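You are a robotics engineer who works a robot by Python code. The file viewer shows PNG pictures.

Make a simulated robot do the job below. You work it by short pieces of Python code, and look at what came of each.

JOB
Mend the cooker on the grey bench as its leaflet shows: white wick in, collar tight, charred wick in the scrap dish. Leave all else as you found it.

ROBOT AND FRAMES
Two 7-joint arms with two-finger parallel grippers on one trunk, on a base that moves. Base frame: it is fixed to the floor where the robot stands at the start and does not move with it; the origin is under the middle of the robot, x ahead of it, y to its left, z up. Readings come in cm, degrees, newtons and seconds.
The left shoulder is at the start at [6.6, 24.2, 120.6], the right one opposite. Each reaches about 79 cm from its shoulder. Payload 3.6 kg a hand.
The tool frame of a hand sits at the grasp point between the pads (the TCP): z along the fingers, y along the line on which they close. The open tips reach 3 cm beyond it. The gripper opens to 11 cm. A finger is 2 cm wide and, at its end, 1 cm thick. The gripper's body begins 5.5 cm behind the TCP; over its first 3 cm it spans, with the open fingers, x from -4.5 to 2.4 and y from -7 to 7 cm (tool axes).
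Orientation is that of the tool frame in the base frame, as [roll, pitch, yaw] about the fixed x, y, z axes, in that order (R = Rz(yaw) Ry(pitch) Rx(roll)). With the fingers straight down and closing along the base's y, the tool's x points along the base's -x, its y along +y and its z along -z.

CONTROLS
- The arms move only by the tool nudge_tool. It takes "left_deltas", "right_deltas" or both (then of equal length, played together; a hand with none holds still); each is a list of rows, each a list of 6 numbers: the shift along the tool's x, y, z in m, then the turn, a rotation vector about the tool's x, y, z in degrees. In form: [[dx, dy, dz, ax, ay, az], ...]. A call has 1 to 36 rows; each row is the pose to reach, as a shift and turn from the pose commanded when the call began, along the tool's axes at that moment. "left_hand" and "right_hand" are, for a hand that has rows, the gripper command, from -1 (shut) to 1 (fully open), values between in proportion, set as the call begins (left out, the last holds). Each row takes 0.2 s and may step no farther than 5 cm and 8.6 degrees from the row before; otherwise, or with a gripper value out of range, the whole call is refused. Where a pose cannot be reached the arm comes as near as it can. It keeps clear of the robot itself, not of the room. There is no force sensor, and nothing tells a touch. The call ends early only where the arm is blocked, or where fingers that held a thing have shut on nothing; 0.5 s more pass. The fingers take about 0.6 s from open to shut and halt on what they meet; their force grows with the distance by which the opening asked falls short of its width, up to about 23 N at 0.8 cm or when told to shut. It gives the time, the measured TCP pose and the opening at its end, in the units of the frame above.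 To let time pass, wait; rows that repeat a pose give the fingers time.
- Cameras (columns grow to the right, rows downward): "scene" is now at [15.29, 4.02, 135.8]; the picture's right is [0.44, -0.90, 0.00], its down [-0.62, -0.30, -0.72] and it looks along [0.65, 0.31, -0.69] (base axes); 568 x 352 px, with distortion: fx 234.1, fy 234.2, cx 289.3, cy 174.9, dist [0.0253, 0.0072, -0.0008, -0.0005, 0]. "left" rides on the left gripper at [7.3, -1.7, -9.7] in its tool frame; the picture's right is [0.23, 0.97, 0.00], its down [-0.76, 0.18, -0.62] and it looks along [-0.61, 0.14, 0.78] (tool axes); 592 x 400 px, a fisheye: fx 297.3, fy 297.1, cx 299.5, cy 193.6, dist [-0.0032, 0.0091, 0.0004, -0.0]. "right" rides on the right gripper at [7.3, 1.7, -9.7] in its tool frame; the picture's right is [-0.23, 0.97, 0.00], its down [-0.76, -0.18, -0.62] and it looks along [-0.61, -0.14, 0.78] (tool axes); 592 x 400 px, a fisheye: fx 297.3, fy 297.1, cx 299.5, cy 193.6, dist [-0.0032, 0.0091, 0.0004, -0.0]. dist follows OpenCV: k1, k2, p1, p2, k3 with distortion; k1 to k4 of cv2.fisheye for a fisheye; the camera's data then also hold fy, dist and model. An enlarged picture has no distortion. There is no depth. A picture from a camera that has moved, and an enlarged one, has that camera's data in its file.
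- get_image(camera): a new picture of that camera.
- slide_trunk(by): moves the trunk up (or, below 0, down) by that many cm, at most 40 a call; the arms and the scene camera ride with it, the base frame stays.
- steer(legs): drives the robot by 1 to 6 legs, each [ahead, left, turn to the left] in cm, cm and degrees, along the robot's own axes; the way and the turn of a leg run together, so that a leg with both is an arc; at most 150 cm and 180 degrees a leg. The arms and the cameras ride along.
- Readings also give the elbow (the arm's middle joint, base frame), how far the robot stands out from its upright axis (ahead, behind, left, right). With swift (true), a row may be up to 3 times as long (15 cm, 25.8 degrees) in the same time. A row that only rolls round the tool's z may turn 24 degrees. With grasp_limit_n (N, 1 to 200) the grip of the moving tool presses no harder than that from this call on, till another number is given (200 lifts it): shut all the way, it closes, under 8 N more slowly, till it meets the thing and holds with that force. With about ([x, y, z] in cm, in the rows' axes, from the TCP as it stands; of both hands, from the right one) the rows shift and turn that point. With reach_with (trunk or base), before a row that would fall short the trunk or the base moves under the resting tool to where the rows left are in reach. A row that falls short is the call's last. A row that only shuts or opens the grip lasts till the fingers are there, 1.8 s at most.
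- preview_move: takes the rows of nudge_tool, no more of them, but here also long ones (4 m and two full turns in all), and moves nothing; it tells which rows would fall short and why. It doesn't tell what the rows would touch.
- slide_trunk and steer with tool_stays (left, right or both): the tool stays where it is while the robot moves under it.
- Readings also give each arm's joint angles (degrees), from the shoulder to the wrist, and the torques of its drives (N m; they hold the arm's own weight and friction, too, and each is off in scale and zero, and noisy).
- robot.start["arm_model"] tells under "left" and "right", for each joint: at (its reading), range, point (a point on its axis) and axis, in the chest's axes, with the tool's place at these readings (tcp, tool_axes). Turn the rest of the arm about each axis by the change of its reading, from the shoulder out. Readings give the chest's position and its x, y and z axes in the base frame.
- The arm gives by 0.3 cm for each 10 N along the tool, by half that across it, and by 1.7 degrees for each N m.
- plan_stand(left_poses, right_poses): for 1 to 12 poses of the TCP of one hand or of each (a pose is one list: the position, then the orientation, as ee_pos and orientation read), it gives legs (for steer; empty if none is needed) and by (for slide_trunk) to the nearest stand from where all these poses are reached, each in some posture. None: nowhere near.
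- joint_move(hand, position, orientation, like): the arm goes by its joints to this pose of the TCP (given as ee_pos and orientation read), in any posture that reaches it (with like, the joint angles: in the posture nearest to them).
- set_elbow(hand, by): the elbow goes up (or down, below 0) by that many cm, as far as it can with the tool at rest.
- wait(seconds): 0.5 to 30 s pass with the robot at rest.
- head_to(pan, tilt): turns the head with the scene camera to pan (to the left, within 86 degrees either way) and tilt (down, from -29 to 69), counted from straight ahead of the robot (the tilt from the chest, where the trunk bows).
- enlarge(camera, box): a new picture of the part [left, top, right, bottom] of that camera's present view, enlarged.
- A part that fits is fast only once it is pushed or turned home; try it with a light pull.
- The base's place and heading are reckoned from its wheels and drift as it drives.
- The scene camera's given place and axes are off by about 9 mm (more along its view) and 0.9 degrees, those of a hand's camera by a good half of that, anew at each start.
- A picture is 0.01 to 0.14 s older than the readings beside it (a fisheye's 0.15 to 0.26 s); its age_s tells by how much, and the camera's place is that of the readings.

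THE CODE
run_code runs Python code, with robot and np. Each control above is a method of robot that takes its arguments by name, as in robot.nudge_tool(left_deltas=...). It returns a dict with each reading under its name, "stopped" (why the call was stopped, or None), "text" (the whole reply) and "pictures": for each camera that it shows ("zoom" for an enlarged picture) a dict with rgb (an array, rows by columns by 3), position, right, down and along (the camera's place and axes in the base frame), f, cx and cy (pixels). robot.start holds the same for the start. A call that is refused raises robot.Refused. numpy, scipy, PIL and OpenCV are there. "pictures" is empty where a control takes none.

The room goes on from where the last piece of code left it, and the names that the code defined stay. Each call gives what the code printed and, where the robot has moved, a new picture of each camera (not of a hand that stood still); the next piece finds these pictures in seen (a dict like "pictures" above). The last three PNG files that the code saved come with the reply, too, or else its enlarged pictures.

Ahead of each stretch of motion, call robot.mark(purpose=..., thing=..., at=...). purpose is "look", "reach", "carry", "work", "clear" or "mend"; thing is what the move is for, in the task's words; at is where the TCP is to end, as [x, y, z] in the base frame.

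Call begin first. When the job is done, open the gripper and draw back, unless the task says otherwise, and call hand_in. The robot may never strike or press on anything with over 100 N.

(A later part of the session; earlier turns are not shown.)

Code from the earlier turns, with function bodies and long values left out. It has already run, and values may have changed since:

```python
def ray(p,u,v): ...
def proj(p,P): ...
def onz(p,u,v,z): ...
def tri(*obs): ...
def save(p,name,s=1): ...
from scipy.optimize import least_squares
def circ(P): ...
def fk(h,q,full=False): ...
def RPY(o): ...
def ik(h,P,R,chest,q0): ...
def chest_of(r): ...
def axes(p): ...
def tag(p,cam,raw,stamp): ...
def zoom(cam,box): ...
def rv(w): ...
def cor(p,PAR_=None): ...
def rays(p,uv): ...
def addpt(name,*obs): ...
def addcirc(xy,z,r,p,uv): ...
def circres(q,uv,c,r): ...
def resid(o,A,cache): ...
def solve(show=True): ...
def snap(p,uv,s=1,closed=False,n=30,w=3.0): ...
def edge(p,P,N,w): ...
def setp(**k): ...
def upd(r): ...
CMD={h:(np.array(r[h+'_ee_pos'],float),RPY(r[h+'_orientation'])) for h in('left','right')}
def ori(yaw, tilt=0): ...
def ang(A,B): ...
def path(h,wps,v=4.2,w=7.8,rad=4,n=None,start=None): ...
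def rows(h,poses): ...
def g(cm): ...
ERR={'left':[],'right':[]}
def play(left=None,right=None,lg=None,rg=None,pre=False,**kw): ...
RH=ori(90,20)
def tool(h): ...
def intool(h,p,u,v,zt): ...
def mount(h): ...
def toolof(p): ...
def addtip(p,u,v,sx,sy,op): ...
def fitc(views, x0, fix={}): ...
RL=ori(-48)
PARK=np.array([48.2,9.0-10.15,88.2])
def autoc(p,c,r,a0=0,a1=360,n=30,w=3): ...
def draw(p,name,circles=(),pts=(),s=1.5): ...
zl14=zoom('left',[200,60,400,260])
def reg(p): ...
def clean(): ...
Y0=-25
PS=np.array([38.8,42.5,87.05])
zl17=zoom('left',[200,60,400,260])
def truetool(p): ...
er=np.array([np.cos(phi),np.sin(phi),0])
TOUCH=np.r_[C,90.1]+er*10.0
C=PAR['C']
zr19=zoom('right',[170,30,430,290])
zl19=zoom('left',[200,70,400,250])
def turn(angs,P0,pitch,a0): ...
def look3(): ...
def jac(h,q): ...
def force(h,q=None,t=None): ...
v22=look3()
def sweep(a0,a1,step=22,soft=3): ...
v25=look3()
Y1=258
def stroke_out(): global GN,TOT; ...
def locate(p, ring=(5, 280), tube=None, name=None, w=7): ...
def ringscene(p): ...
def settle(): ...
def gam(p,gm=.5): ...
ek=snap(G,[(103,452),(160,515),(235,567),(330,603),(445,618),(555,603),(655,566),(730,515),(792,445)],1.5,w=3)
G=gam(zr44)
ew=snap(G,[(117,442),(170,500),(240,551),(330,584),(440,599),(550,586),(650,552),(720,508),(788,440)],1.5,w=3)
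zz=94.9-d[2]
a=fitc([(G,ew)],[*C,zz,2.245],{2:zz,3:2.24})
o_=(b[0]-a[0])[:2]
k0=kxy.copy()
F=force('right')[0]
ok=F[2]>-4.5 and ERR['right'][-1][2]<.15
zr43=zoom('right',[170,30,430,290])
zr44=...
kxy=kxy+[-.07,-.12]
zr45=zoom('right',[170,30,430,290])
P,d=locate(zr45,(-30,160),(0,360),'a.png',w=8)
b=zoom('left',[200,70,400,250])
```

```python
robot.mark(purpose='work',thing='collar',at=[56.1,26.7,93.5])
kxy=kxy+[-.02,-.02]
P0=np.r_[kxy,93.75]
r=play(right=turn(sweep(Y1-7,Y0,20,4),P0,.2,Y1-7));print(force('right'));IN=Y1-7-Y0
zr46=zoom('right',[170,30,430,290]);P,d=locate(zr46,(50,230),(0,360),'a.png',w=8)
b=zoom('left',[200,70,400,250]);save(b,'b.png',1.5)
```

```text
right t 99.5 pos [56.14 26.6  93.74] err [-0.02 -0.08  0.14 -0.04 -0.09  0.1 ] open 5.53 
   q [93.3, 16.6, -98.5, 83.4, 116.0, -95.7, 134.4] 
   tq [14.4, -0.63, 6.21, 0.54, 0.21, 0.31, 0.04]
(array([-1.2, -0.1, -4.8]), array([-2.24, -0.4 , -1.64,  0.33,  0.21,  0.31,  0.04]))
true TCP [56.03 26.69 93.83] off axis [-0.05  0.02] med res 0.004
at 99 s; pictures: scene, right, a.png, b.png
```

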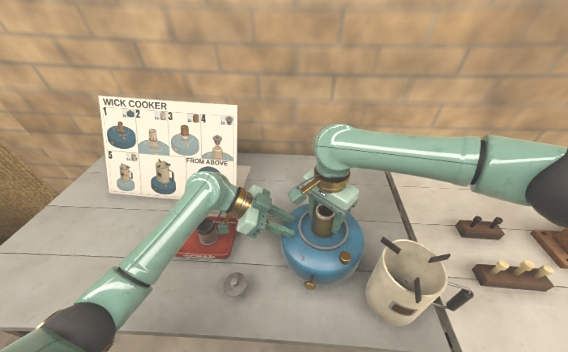

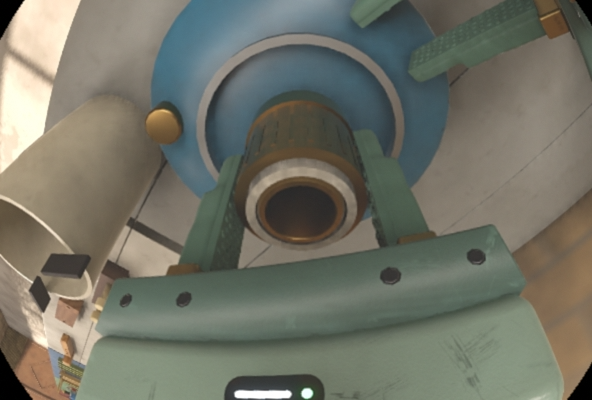

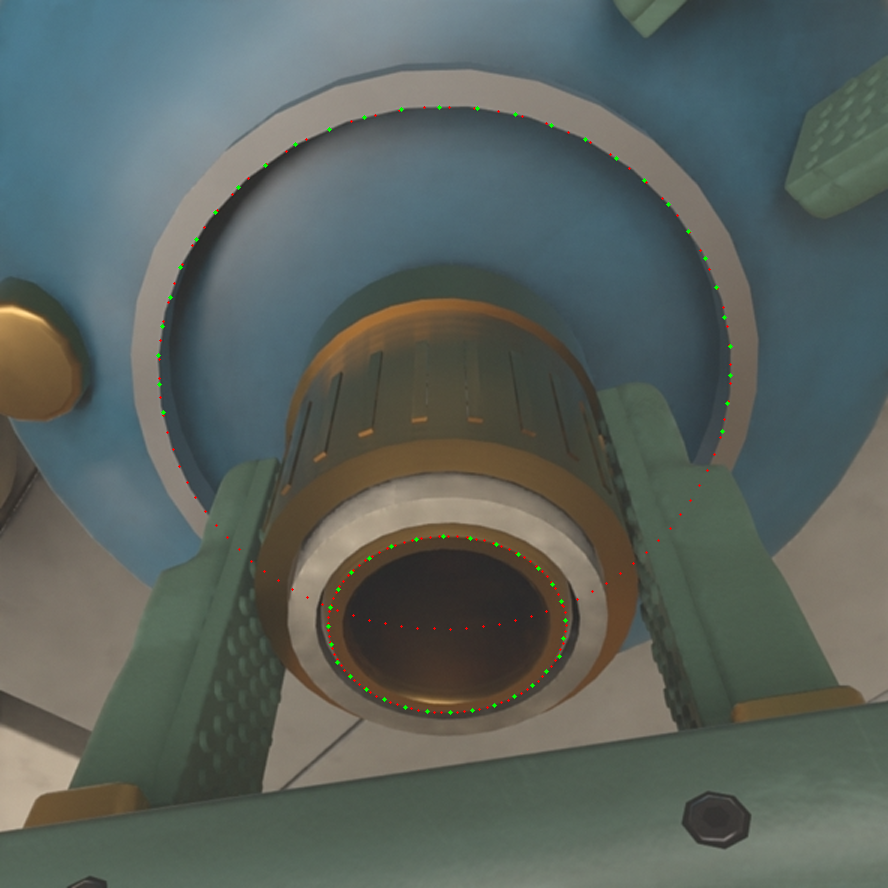

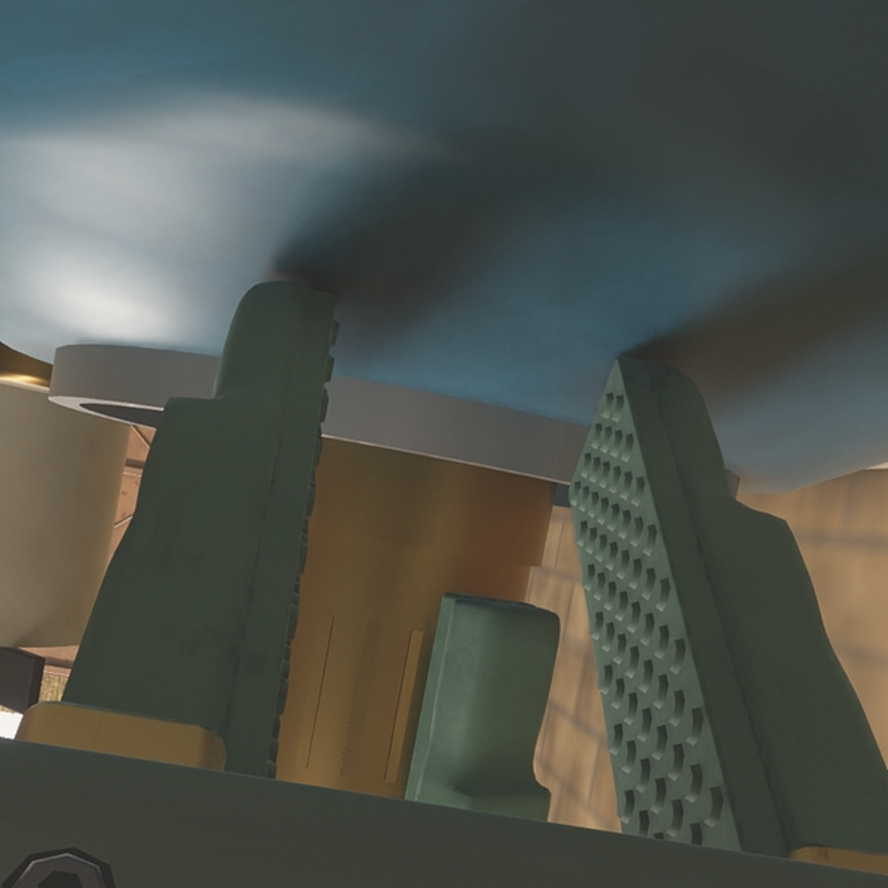

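```python
YA,YB=277,-48
P19,_=locate(zr19,(50,230),(0,360),None,w=8)
def stroke_in(y_now,y_end):
    global IN,GN
    GN=np.r_[kxy,93.93-.2*IN/360]
    r=play(right=[(GN,ori(y_now))]+turn(sweep(y_now,YA,23,2),GN,0,0),rg=7);assert not r['stopped']
    r=play(right=[CMD['right']],rg=0);assert 5.3<r['right_opening']<5.7
    a=zoom('right',[170,30,430,290])
    r=play(right=turn(sweep(YA,y_end,21),GN-[0,0,.04],.2,YA));assert not r['stopped']
    IN+=YA-y_end;print('IN',IN,force('right')[0]);return a
a=stroke_in(Y0,YB)
z=zoom('right',[170,30,430,290]);P,d=locate(z,(30,210),(0,360),None,w=8)
assert abs(ERR['right'][-1][5])<.8 and 93.58<P[2]<93.74
za=stroke_in(YB,30)
zr47=zoom('right',[170,30,430,290]);P,d=locate(zr47,(105,285),(0,360),None,w=8)
save(np.hstack([za['rgb'],zr47['rgb']]),'a.png')
b=zoom('left',[200,70,400,250]);save(b,'b.png',1.5)
```

```text
true TCP [56.02 26.7  93.47] off axis [-0.05  0.03] med res 0.005
right t 103.0 pos [56.04 26.63 93.61] err [-0.12 -0.05 -0.17  0.   -0.    0.3 ] open 7.03 
   q [67.5, 12.1, -60.8, 83.2, 106.9, -134.1, -155.5] 
   tq [15.68, -1.37, 6.71, 3.45, 0.09, -0.07, -0.04]
right t 103.9 pos [56.06 26.64 93.59] err [-0.1  -0.04 -0.19 -0.1  -0.01  0.2 ] open 5.49 
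   q [67.6, 12.1, -60.9, 83.2, 106.8, -134.1, -155.3] 
   tq [15.41, -1.43, 6.23, 3.55, 0.34, 0.18, 0.0]
right t 107.9 pos [56.18 26.52 93.4 ] err [ 0.02 -0.16 -0.16  0.06 -0.22 -0.1 ] open 5.49 
   q [94.7, 16.4, -101.0, 83.3, 116.6, -93.2, 156.7] 
   tq [15.65, -0.37, 7.15, 1.22, 0.59, 0.02, 0.06]
IN 601 [-4.6 -2.9  0.8]
true TCP [56.09 26.65 93.55] off axis [ 0.02 -0.03] med res 0.004
Traceback (most recent call last):
  File "code72", line 14, in <module>
    assert abs(ERR['right'][-1][5])<.8 and 93.58<P[2]<93.74
           ^^^^^^^^^^^^^^^^^^^^^^^^^^^^^^^^^^^^^^^^^^^^^^^^
AssertionError
at 108 s; pictures: scene, right, 340_zoom.png, 343_zoom.png
```

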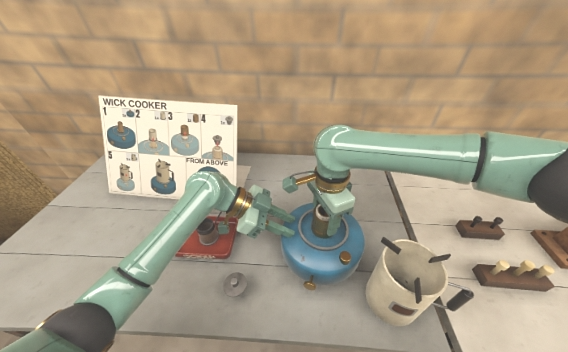

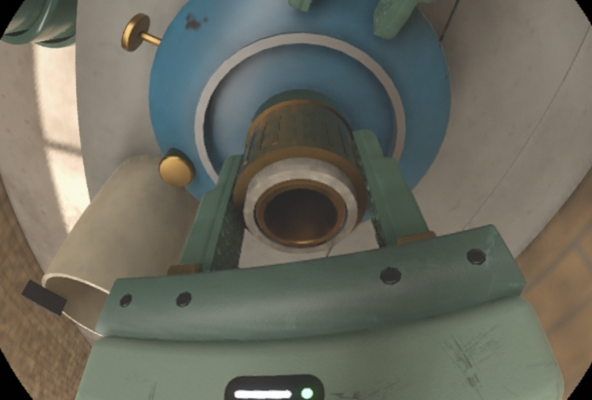

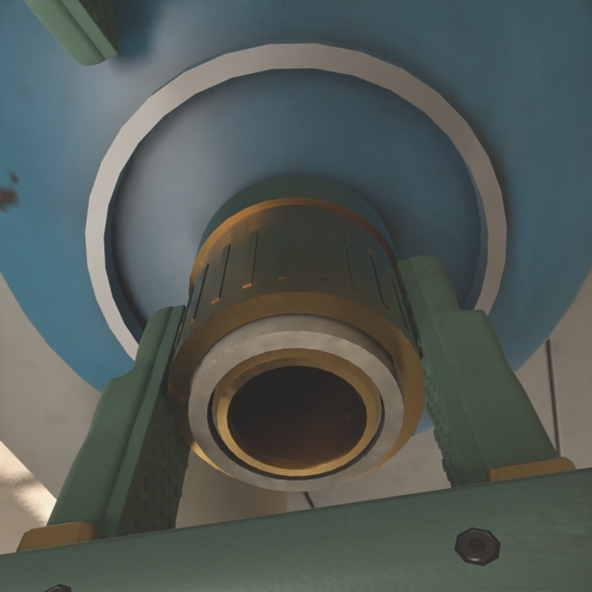

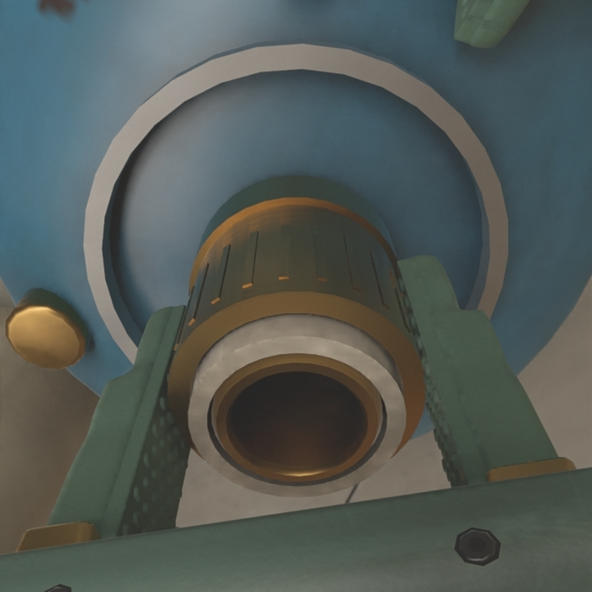

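```python
b=zoom('left',[200,70,400,250])
def strip(ps,name):
    save(np.hstack([p['rgb'][305:405,325:385] for p in ps]),name,6)
strip([zl19,v22[1],v25[1],b],'b.png')
def collar_z(p,ring,az):
    P,d=locate(p,ring,(0,360),None,w=8);p=dict(p);p['stamp']='x';z=P[2]+.72
    for w in(5,2):
        e=autoc(p,np.r_[C,z]-d,2.81,az-55,az+55,w=w)
        s=least_squares(lambda x:circres(cor(p),e,np.r_[C,x[0]]-d,2.81),[z],loss='cauchy',f_scale=.02);z=s.x[0]
    return round(z,3)
print(collar_z(zr19,(50,230),142),collar_z(zr46,(50,230),142),collar_z(z,(30,210),120))
```

```text
true TCP [56.02 26.7  93.47] off axis [-0.05  0.03] med res 0.005
true TCP [56.03 26.69 93.83] off axis [-0.05  0.02] med res 0.004
true TCP [56.09 26.65 93.55] off axis [ 0.02 -0.03] med res 0.004
94.139 94.475 94.298
at 108 s; pictures: b.png
```

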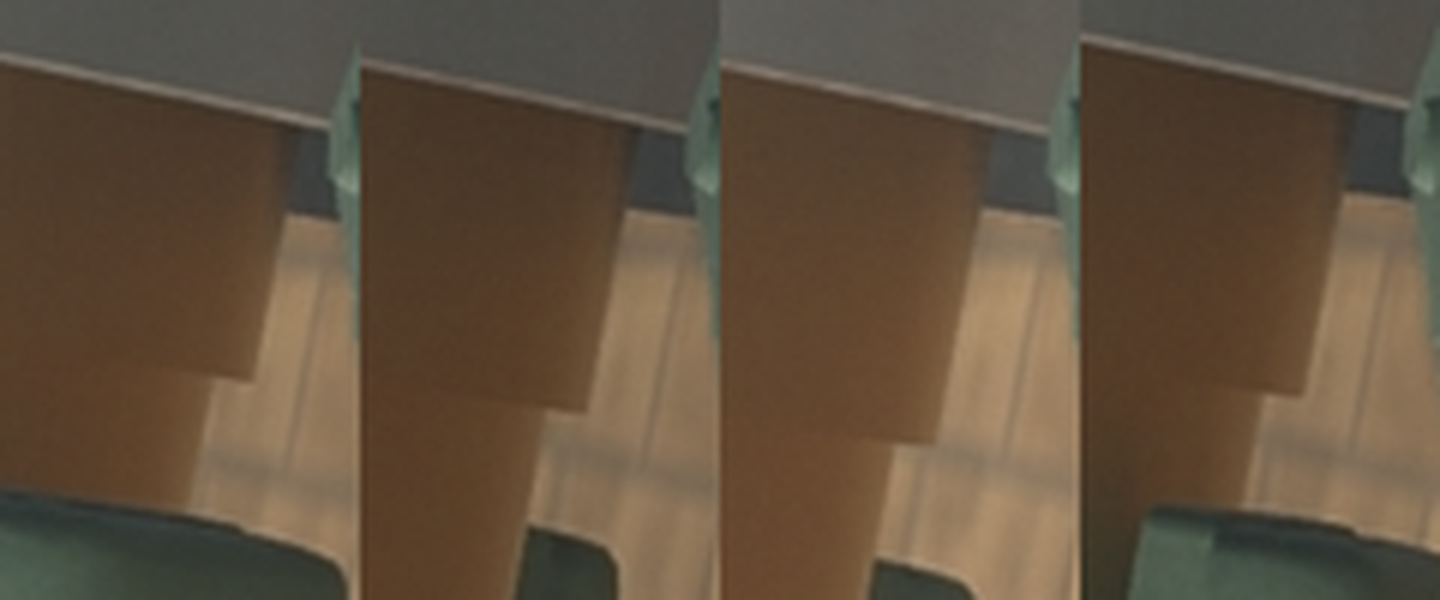

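```python
CMD['right']=(CMD['right'][0]+[-.03,-.04,-.1],CMD['right'][1])
za=stroke_in(YB,8);yy=8
def creep(dy):
    global yy,IN
    r=play(right=turn([yy-dy*k for k in(.35,.7,1)],GN-[0,0,.04],.2,YA));yy-=dy;IN+=dy
    return r['right_joint torques'][6],ERR['right'][-1][5],r['stopped']
for k in range(4):
    if ERR['right'][-1][5]>.6: break
    t,e,s=creep(12);print('IN',IN,t,e)
    if abs(t)>.25 or s: break
zr47=zoom('right',[170,30,430,290]);print(collar_z(zr47,(75+yy,255+yy),167+yy))
save(np.hstack([za['rgb'],zr47['rgb']]),'a.png')
zs47=zoom('scene',[215,165,385,305]);save(zs47,'b.png',2)
```

```text
right t 111.6 pos [56.18 26.56 93.57] err [ 0.02 -0.12 -0.03 -0.    0.    0.4 ] open 7.02 
   q [67.9, 12.3, -61.5, 83.3, 106.8, -133.3, -155.7] 
   tq [15.74, -1.31, 6.28, 3.27, 0.02, 0.15, 0.04]
right t 112.6 pos [56.2  26.59 93.56] err [ 0.04 -0.09 -0.04 -0.    0.    0.3 ] open 5.57 
   q [67.9, 12.3, -61.5, 83.2, 106.8, -133.2, -155.7] 
   tq [15.29, -1.53, 6.76, 3.63, 0.28, 0.16, 0.03]
right t 116.0 pos [56.13 26.69 93.47] err [-0.03  0.01  0.06  0.1   0.01 -0.2 ] open 5.57 
   q [89.2, 16.9, -93.2, 83.0, 113.9, -100.5, 103.0] 
   tq [15.54, -1.0, 7.36, 1.55, 0.39, 0.18, 0.02]
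IN 870 [-3.  -0.8 -0.5]
right t 116.8 pos [56.13 26.69 93.47] err [-0.03  0.01  0.07  0.1  -0.01  0.4 ] open 5.57 
   q [90.3, 16.9, -94.8, 83.1, 114.4, -99.0, 114.2] 
   tq [15.63, -2.03, 8.05, 1.91, 0.95, 0.66, 0.06]
IN 882 0.06 0.39999989846070405
right t 117.8 pos [56.12 26.69 93.46] err [-0.04  0.01  0.07  0.19 -0.05  0.6 ] open 5.57 
   q [91.4, 16.8, -96.4, 83.1, 114.9, -97.4, 125.3] 
   tq [15.78, -0.24, 7.26, 1.26, 0.82, 0.28, 0.28]
IN 894 0.28 0.5999993907627927
true TCP [56.09 26.67 93.54] off axis [ 0.01 -0.  ] med res 0.003
94.127
at 118 s; pictures: scene, right, a.png, b.png
```

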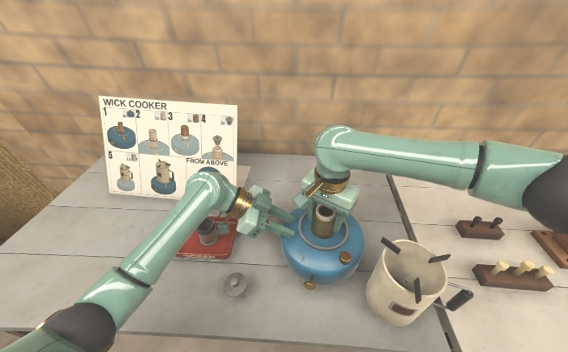

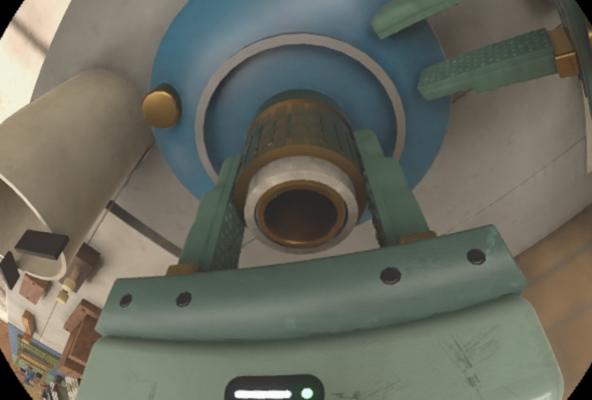

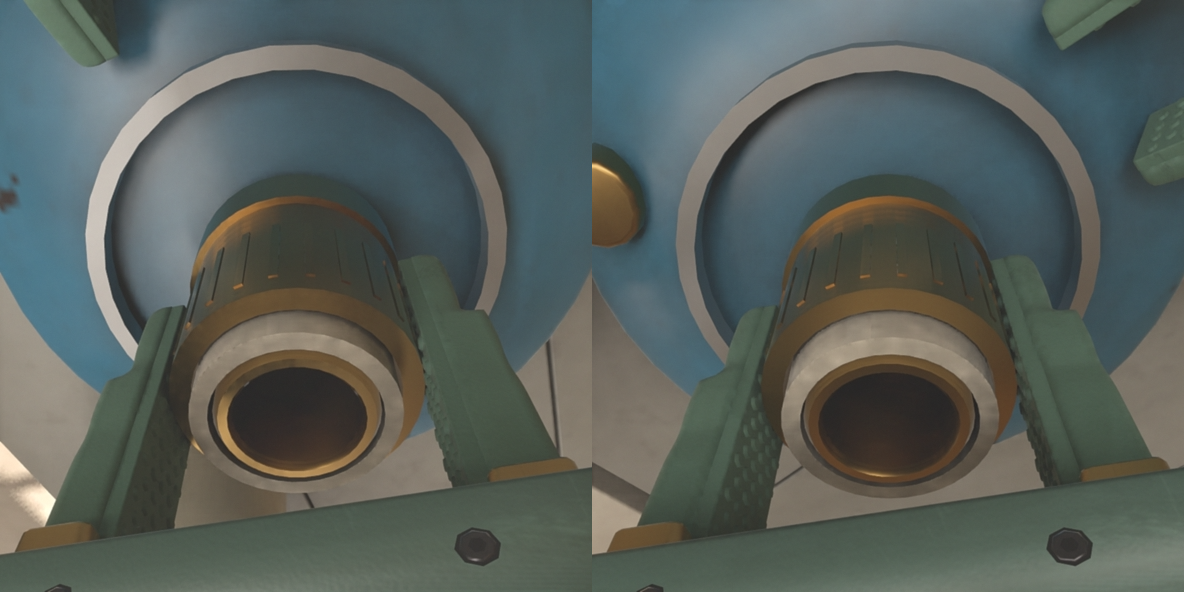

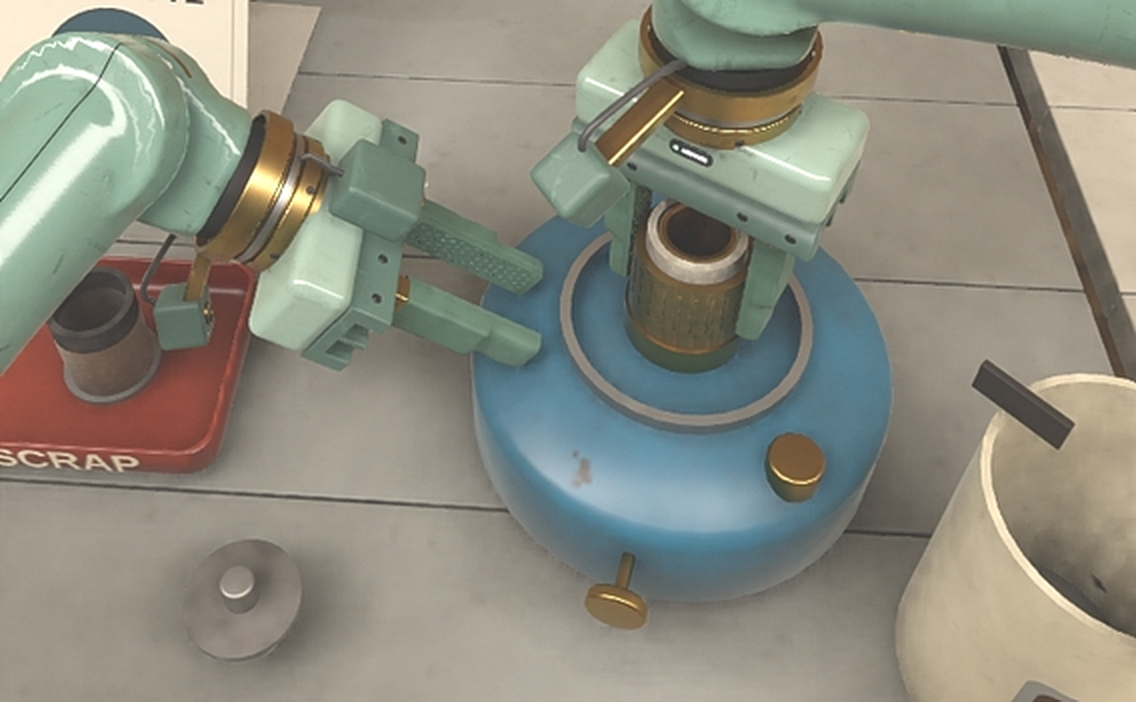

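```python
for k in range(3):
    t,e,s=creep(4);print('IN',IN,t,e)
    if abs(t)>.65 or s: break
zr48=zoom('right',[170,30,430,290]);print(collar_z(zr48,(75+yy,255+yy),167+yy))
save(np.hstack([zr47['rgb'],zr48['rgb']]),'a.png')
zs48=zoom('scene',[215,165,385,305]);save(zs48,'b.png',2)
```

```text
right t 118.7 pos [56.12 26.69 93.46] err [-0.04  0.01  0.07  0.   -0.    0.3 ] open 5.57 
   q [91.8, 16.8, -97.0, 83.1, 115.1, -96.8, 129.3] 
   tq [15.62, -1.15, 7.39, 1.2, 0.77, 0.26, 0.33]
IN 898 0.33 0.29999999999999455
right t 119.5 pos [56.11 26.69 93.46] err [-0.05  0.01  0.07 -0.13 -0.05  1.2 ] open 5.59 
   q [92.1, 16.7, -97.5, 83.0, 115.2, -96.4, 132.2] 
   tq [16.4, -0.27, 7.63, 0.67, 0.3, 0.57, 0.66]
IN 902 0.66 1.1999121242938913
true TCP [56.08 26.67 93.53] off axis [ 0.01 -0.  ] med res 0.005
94.135
at 120 s; pictures: scene, right, a.png, b.png
```

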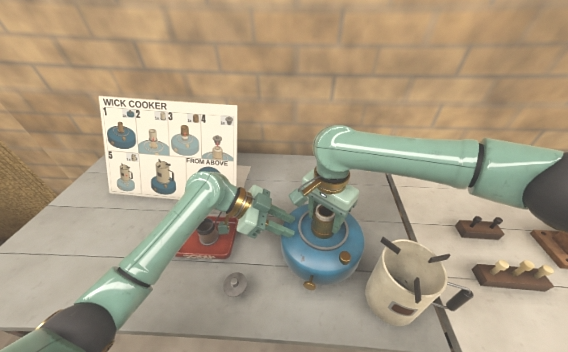

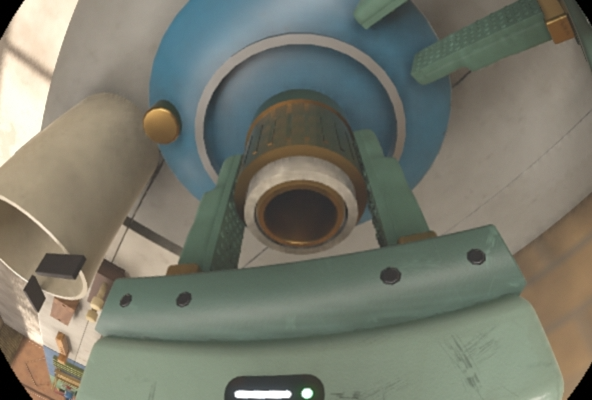

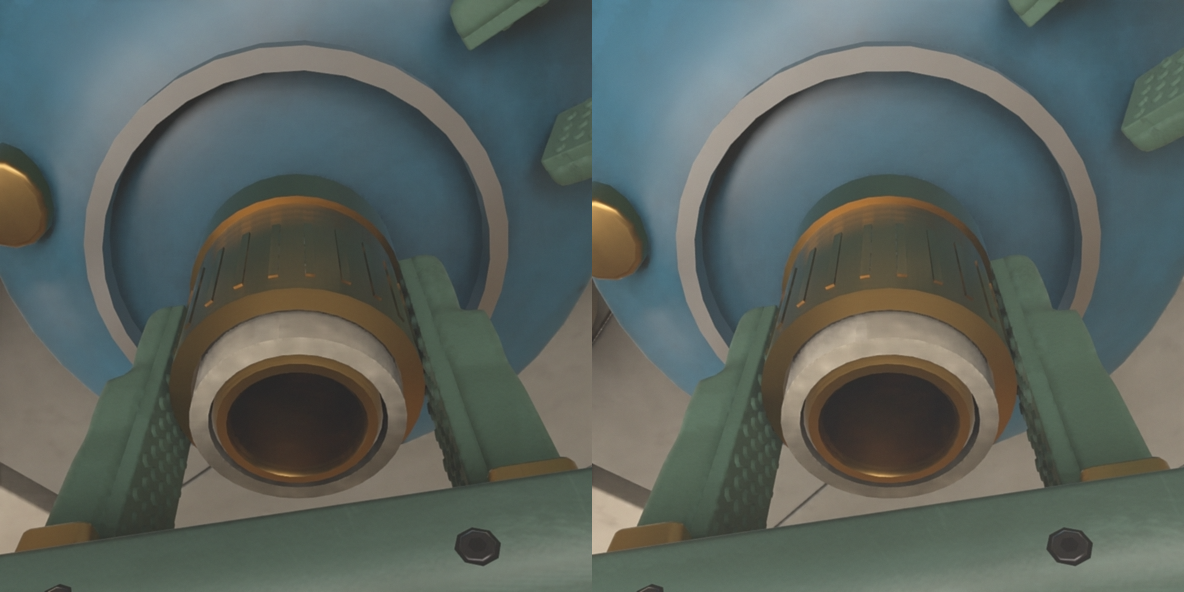

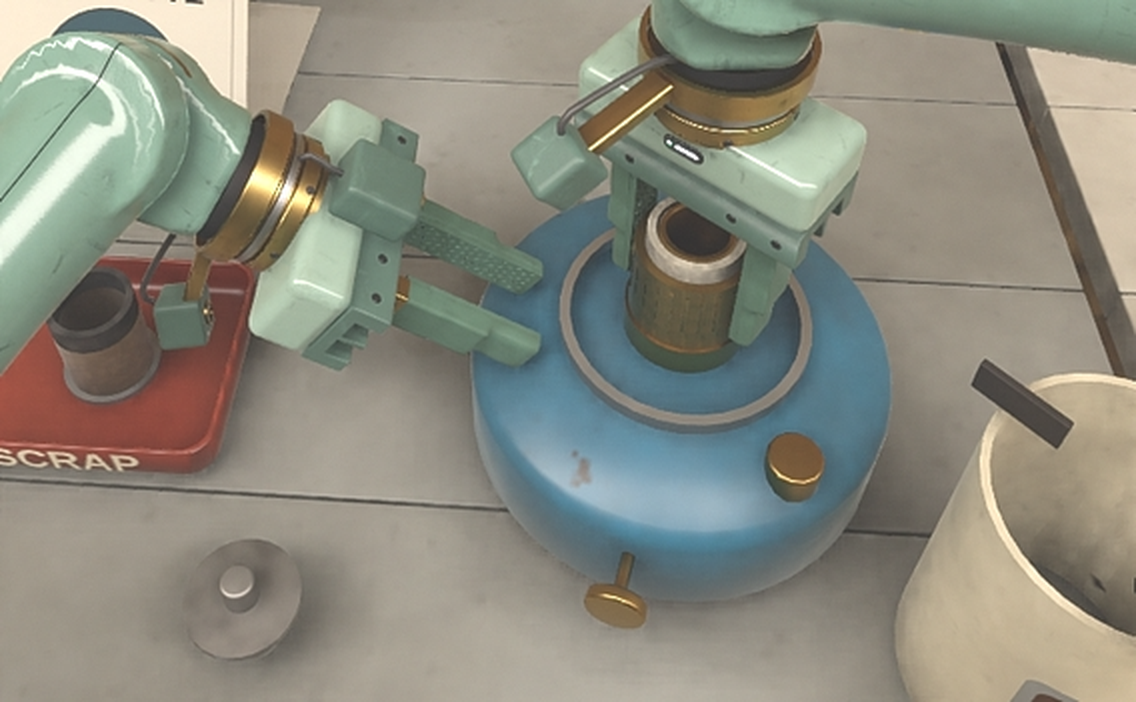

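```python
t,e,s=creep(2);print('IN',IN,t,e)
Pn=CMD['right'][0].copy()
r=play(right=[(Pn+[0,0,.2],ori(yy+e*.5)),(Pn+[0,0,.38],ori(yy+e*.8))]);print(force('right'));yy+=e*.8
zr49=zoom('right',[170,30,430,290]);print(collar_z(zr49,(75+yy,255+yy),167+yy))
save(np.hstack([zr48['rgb'],zr49['rgb']]),'a.png')
zs49=zoom('scene',[215,165,385,305]);save(zs49,'b.png',2)
```

```text
right t 120.3 pos [56.15 26.73 93.47] err [-0.01  0.05  0.08 -0.04 -0.09  1.1 ] open 5.6 
   q [92.4, 16.5, -97.9, 83.1, 115.3, -96.2, 134.6] 
   tq [16.56, 0.53, 8.64, -0.77, -0.16, 0.56, 0.57]
IN 904 0.57 1.0999997207639054
right t 121.0 pos [56.15 26.72 93.47] err [-0.01  0.04 -0.3  -0.04 -0.09  0.02] open 5.59 
   q [92.5, 16.7, -97.9, 83.3, 115.3, -96.1, 134.9] 
   tq [21.36, 0.62, 10.87, 0.7, 0.3, 0.06, 0.05]
(array([-1.9, -3.8, 12.7]), array([4.73, 0.89, 3.03, 0.39, 0.3 , 0.06, 0.05]))
true TCP [56.01 26.7  93.54] off axis [-0.06  0.03] med res 0.005
94.133
at 121 s; pictures: scene, a.png, b.png
```

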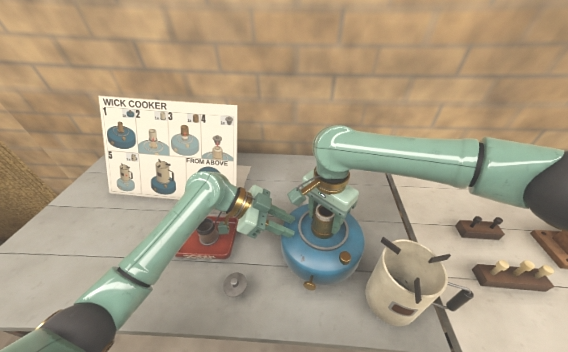

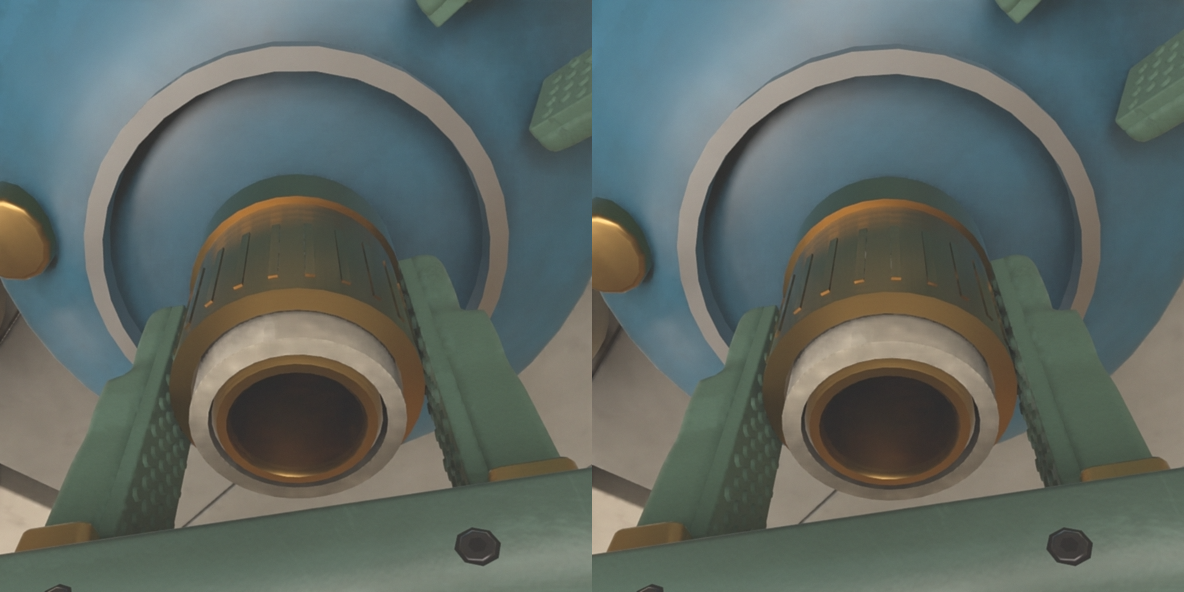

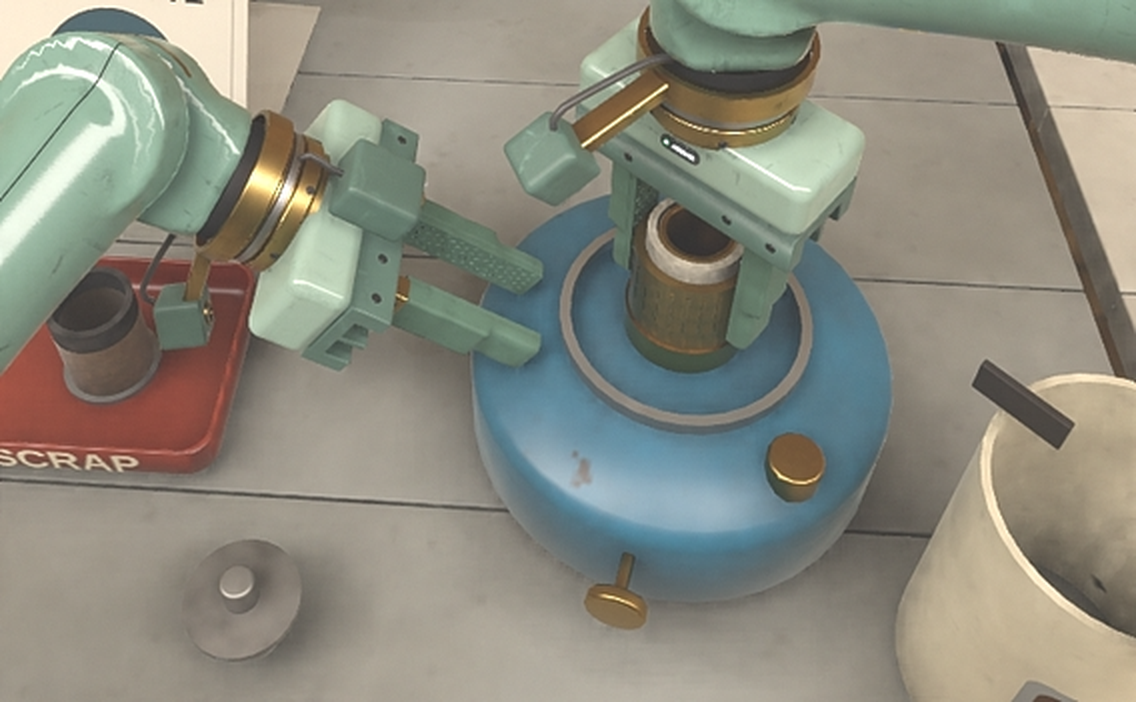

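```python
robot.mark(purpose='clear',thing='collar',at=[56.1,26.7,101.5])
r=play(right=[(Pn+[0,0,.25],CMD['right'][1])],rg=7.2)
q=cor(zs49);sp_=onz(q,236/2,581/2,85.3);print('spreader knob by scene',sp_)
robot.mark(purpose='reach',thing='flame spreader',at=PS.tolist())
CMD['left']=(CMD['left'][0]+[-.05,.1,.25],CMD['left'][1])
pl=path('left',[(TOUCH+er*2.5+[0,0,5],ori(-73,48)),(PS+[1,0,6.5],RL),(PS+[0,0,3.2],RL)],rad=2)
pr=path('right',[(np.r_[kxy,101.5],CMD['right'][1]),([52.5,12,104.5],ori(30,3)),([48.6,-3.5,102.5],ori(85,14)),(PARK-RH[:,2]*8.5,RH)],rad=3)
play(left=pl,right=pr,pre=True)
r=play(left=pl,right=pr)
zl50=zoom('left',[200,60,400,260]);save(zl50,'a.png',1.5)
zr50=zoom('right',[170,50,450,330]);save(zr50,'b.png',1.5)
zs50=zoom('scene',[355,225,495,335]);save(zs50,'c.png',2)
```

```text
right t 122.2 pos [56.   26.64 93.55] err [-0.16 -0.04 -0.09 -0.04 -0.09  0.02] open 7.18 
   q [92.6, 16.7, -97.9, 83.3, 115.6, -96.3, 134.8] 
   tq [16.14, 0.8, 7.94, 0.53, 0.05, 0.09, -0.04]
spreader knob by scene [38.95626137 42.56754207 85.3       ]
20 rows: every row is in reach
left t 127.4 pos [38.75 42.62 89.88] err [-0.05  0.12 -0.37  0.01  0.14  0.1 ] open 3.19 
   q [58.0, 37.2, -68.2, 121.0, 106.5, -127.0, 58.6] 
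   tq [11.68, 1.06, 5.98, 3.12, -0.03, 0.03, -0.01]
right t 127.4 pos [48.26 -4.05 96.18] err [ 0.06  0.01 -0.01 -0.    0.    0.2 ] open 7.18 
   q [68.0, 87.4, -73.1, 125.4, 116.8, -77.0, -20.6] 
   tq [7.01, 5.43, 7.55, 1.38, 0.33, 0.2, 0.03]
at 127 s; pictures: scene, right, left, a.png, b.png, c.png
```

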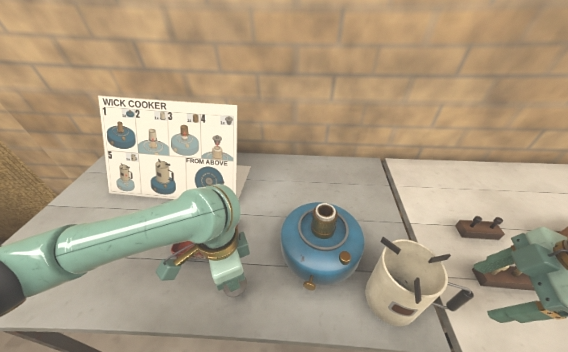

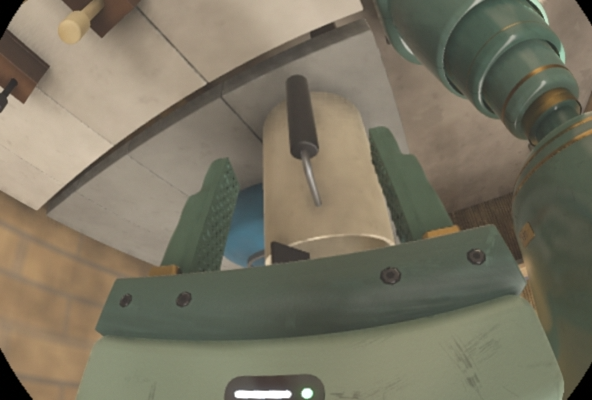

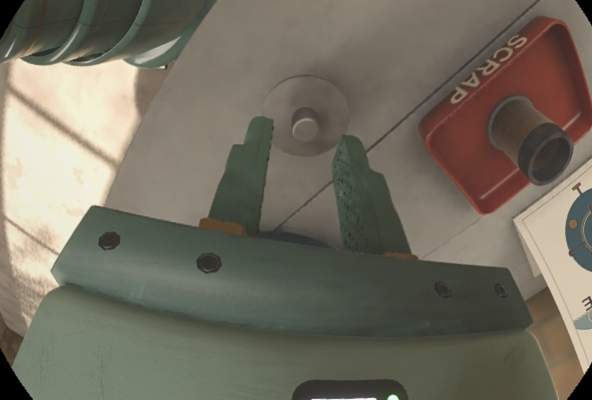

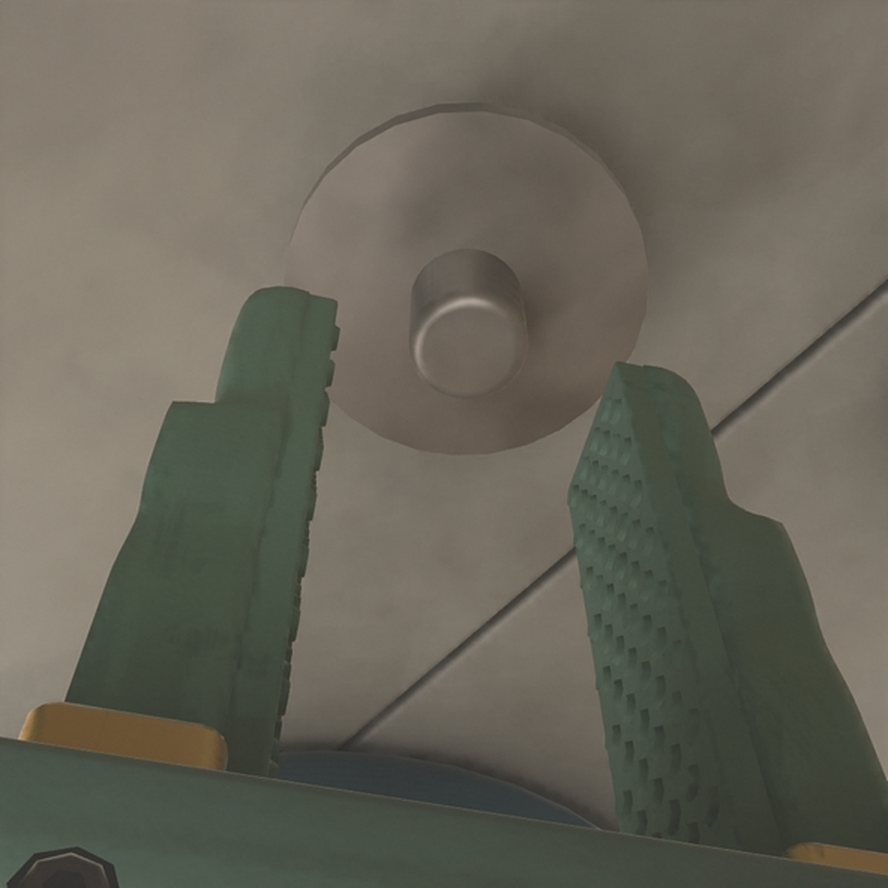

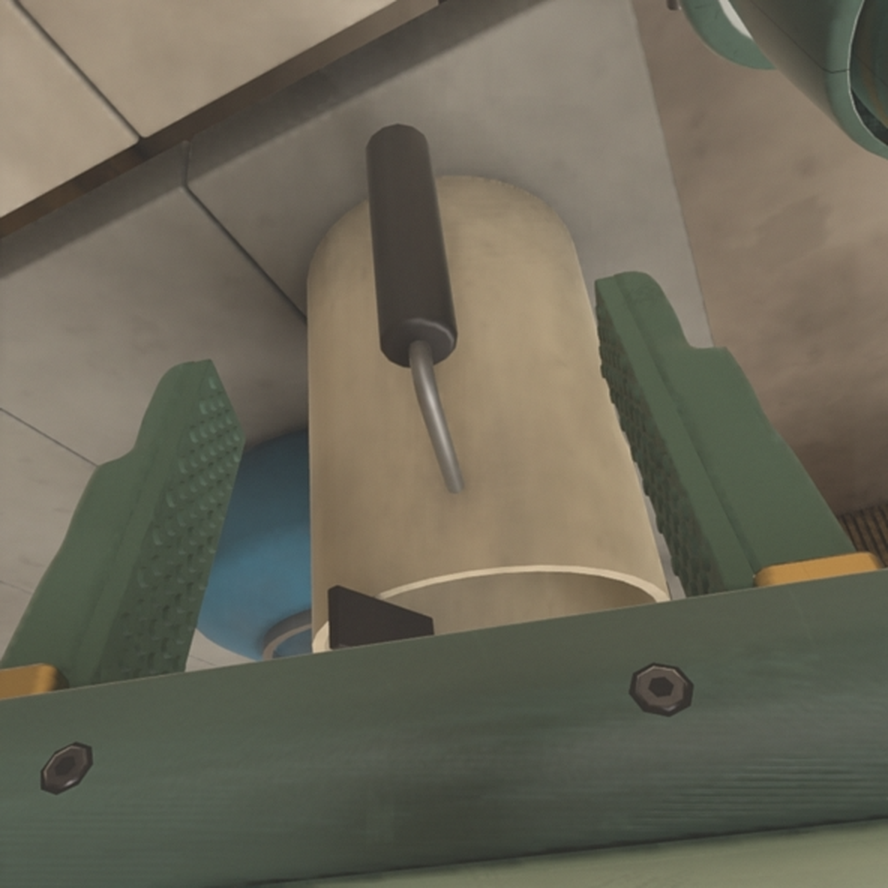

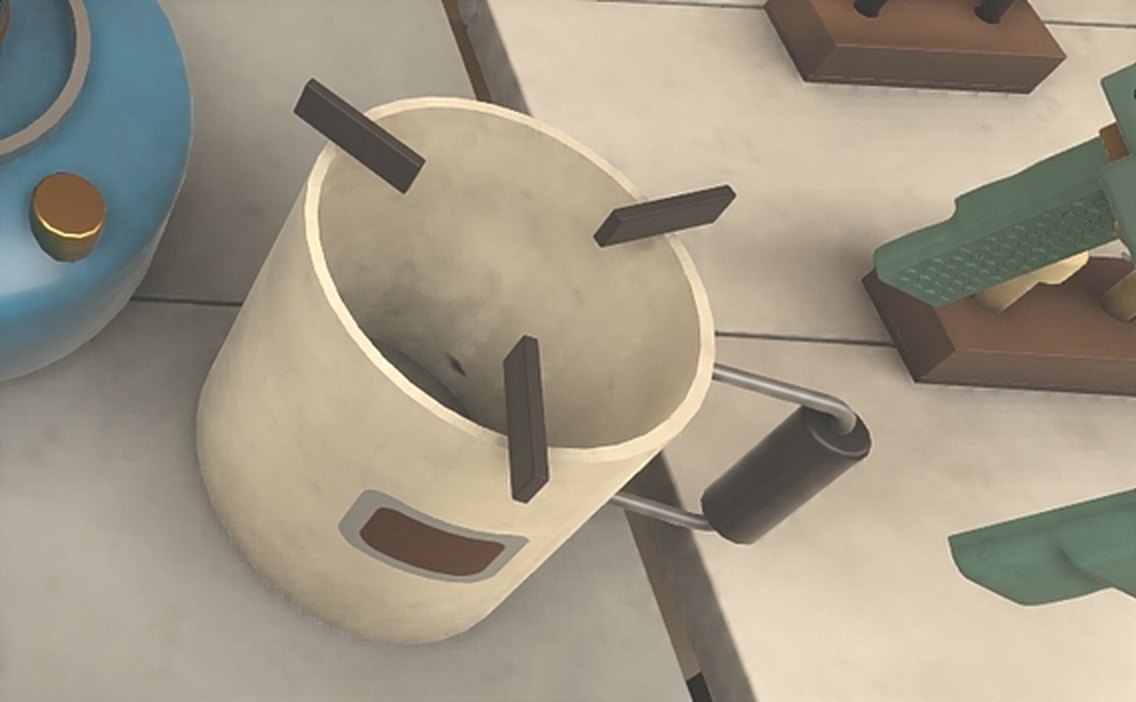

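```python
def inhand(p,uv,r,s=1.5,w=2.5):
    p=dict(p);p['stamp']='x';P=toolof(p)[0];c=fitc([(p,snap(p,uv,s,w=w))],[*(P-[0,0,4]),r],{3:r});return c[0][:3]-P,c[1]
DISC=[(255,420),(250,365),(300,245),(460,190),(600,235),(666,365),(650,460)]
ref=inhand(zl14,DISC,2.6);ref2=inhand(zl17,DISC,2.6)
now=inhand(zl50,[(286,270),(310,190),(375,130),(465,111),(555,132),(622,192),(648,275),(632,350),(580,418),(520,448),(465,455),(400,442),(340,408)],2.6);print(ref,ref2,now)
dl=now[0]-np.r_[0,0,ref[0][2]+.05];print(dl)
assert np.abs(dl[:2]).max()<.5 and -3.3<dl[2]<-2.3
CMD['left']=(np.array([38.77,42.56,89.95]),RL)
pr=path('right',[(PARK+[.03,.05,0],RH)],v=3)
pl=path('left',[(CMD['left'][0]+dl,RL)],n=len(pr))
r=play(left=pl,right=pr,rg=4)
r=play(left=[CMD['left']],right=[CMD['right']],lg=0,rg=0)
zl51=zoom('left',[200,60,400,260]);save(zl51,'a.png',1.5)
zr51=zoom('right',[170,50,450,330]);save(zr51,'b.png',1.5)
```

```text
(array([ 0.10688183, -0.09568024, -3.41898825]), 0.011) (array([ 0.11121057, -0.10599603, -3.43138713]), 0.018) (array([ 0.19891149,  0.02745562, -6.28386268]), 0.006)
[ 0.19891149  0.02745562 -2.91487442]
left t 128.9 pos [39.09 42.32 87.06] err [ 0.12 -0.27  0.02  0.08  0.21  0.1 ] open 3.19 
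   q [52.3, 35.8, -66.5, 117.7, 99.7, -125.1, 53.7] 
   tq [10.85, 1.45, 6.0, 3.4, -0.05, 0.12, -0.05]
right t 128.9 pos [48.33 -1.13 88.1 ] err [ 0.1  -0.03 -0.1   0.   -0.    0.2 ] open 3.97 
   q [59.7, 78.5, -78.1, 121.0, 100.8, -65.8, -19.5] 
   tq [7.09, 6.16, 7.22, 1.79, 0.29, 0.34, -0.05]
left t 129.7 pos [39.07 42.38 87.03] err [ 0.1  -0.21 -0.01  0.01  0.14  0.1 ] open 1.44 
   q [52.4, 35.8, -66.5, 117.8, 99.8, -125.2, 53.9] 
   tq [10.65, 1.69, 5.31, 3.75, 0.08, 0.07, 0.01]
right t 129.7 pos [48.29 -1.14 88.07] err [ 0.06 -0.04 -0.13  0.   -0.    0.2 ] open 1.77 
   q [59.6, 78.5, -78.1, 121.1, 100.7, -65.7, -19.6] 
   tq [7.2, 6.5, 6.82, 2.17, 0.19, 0.04, 0.0]
at 130 s; pictures: scene, right, left, a.png, b.png
```

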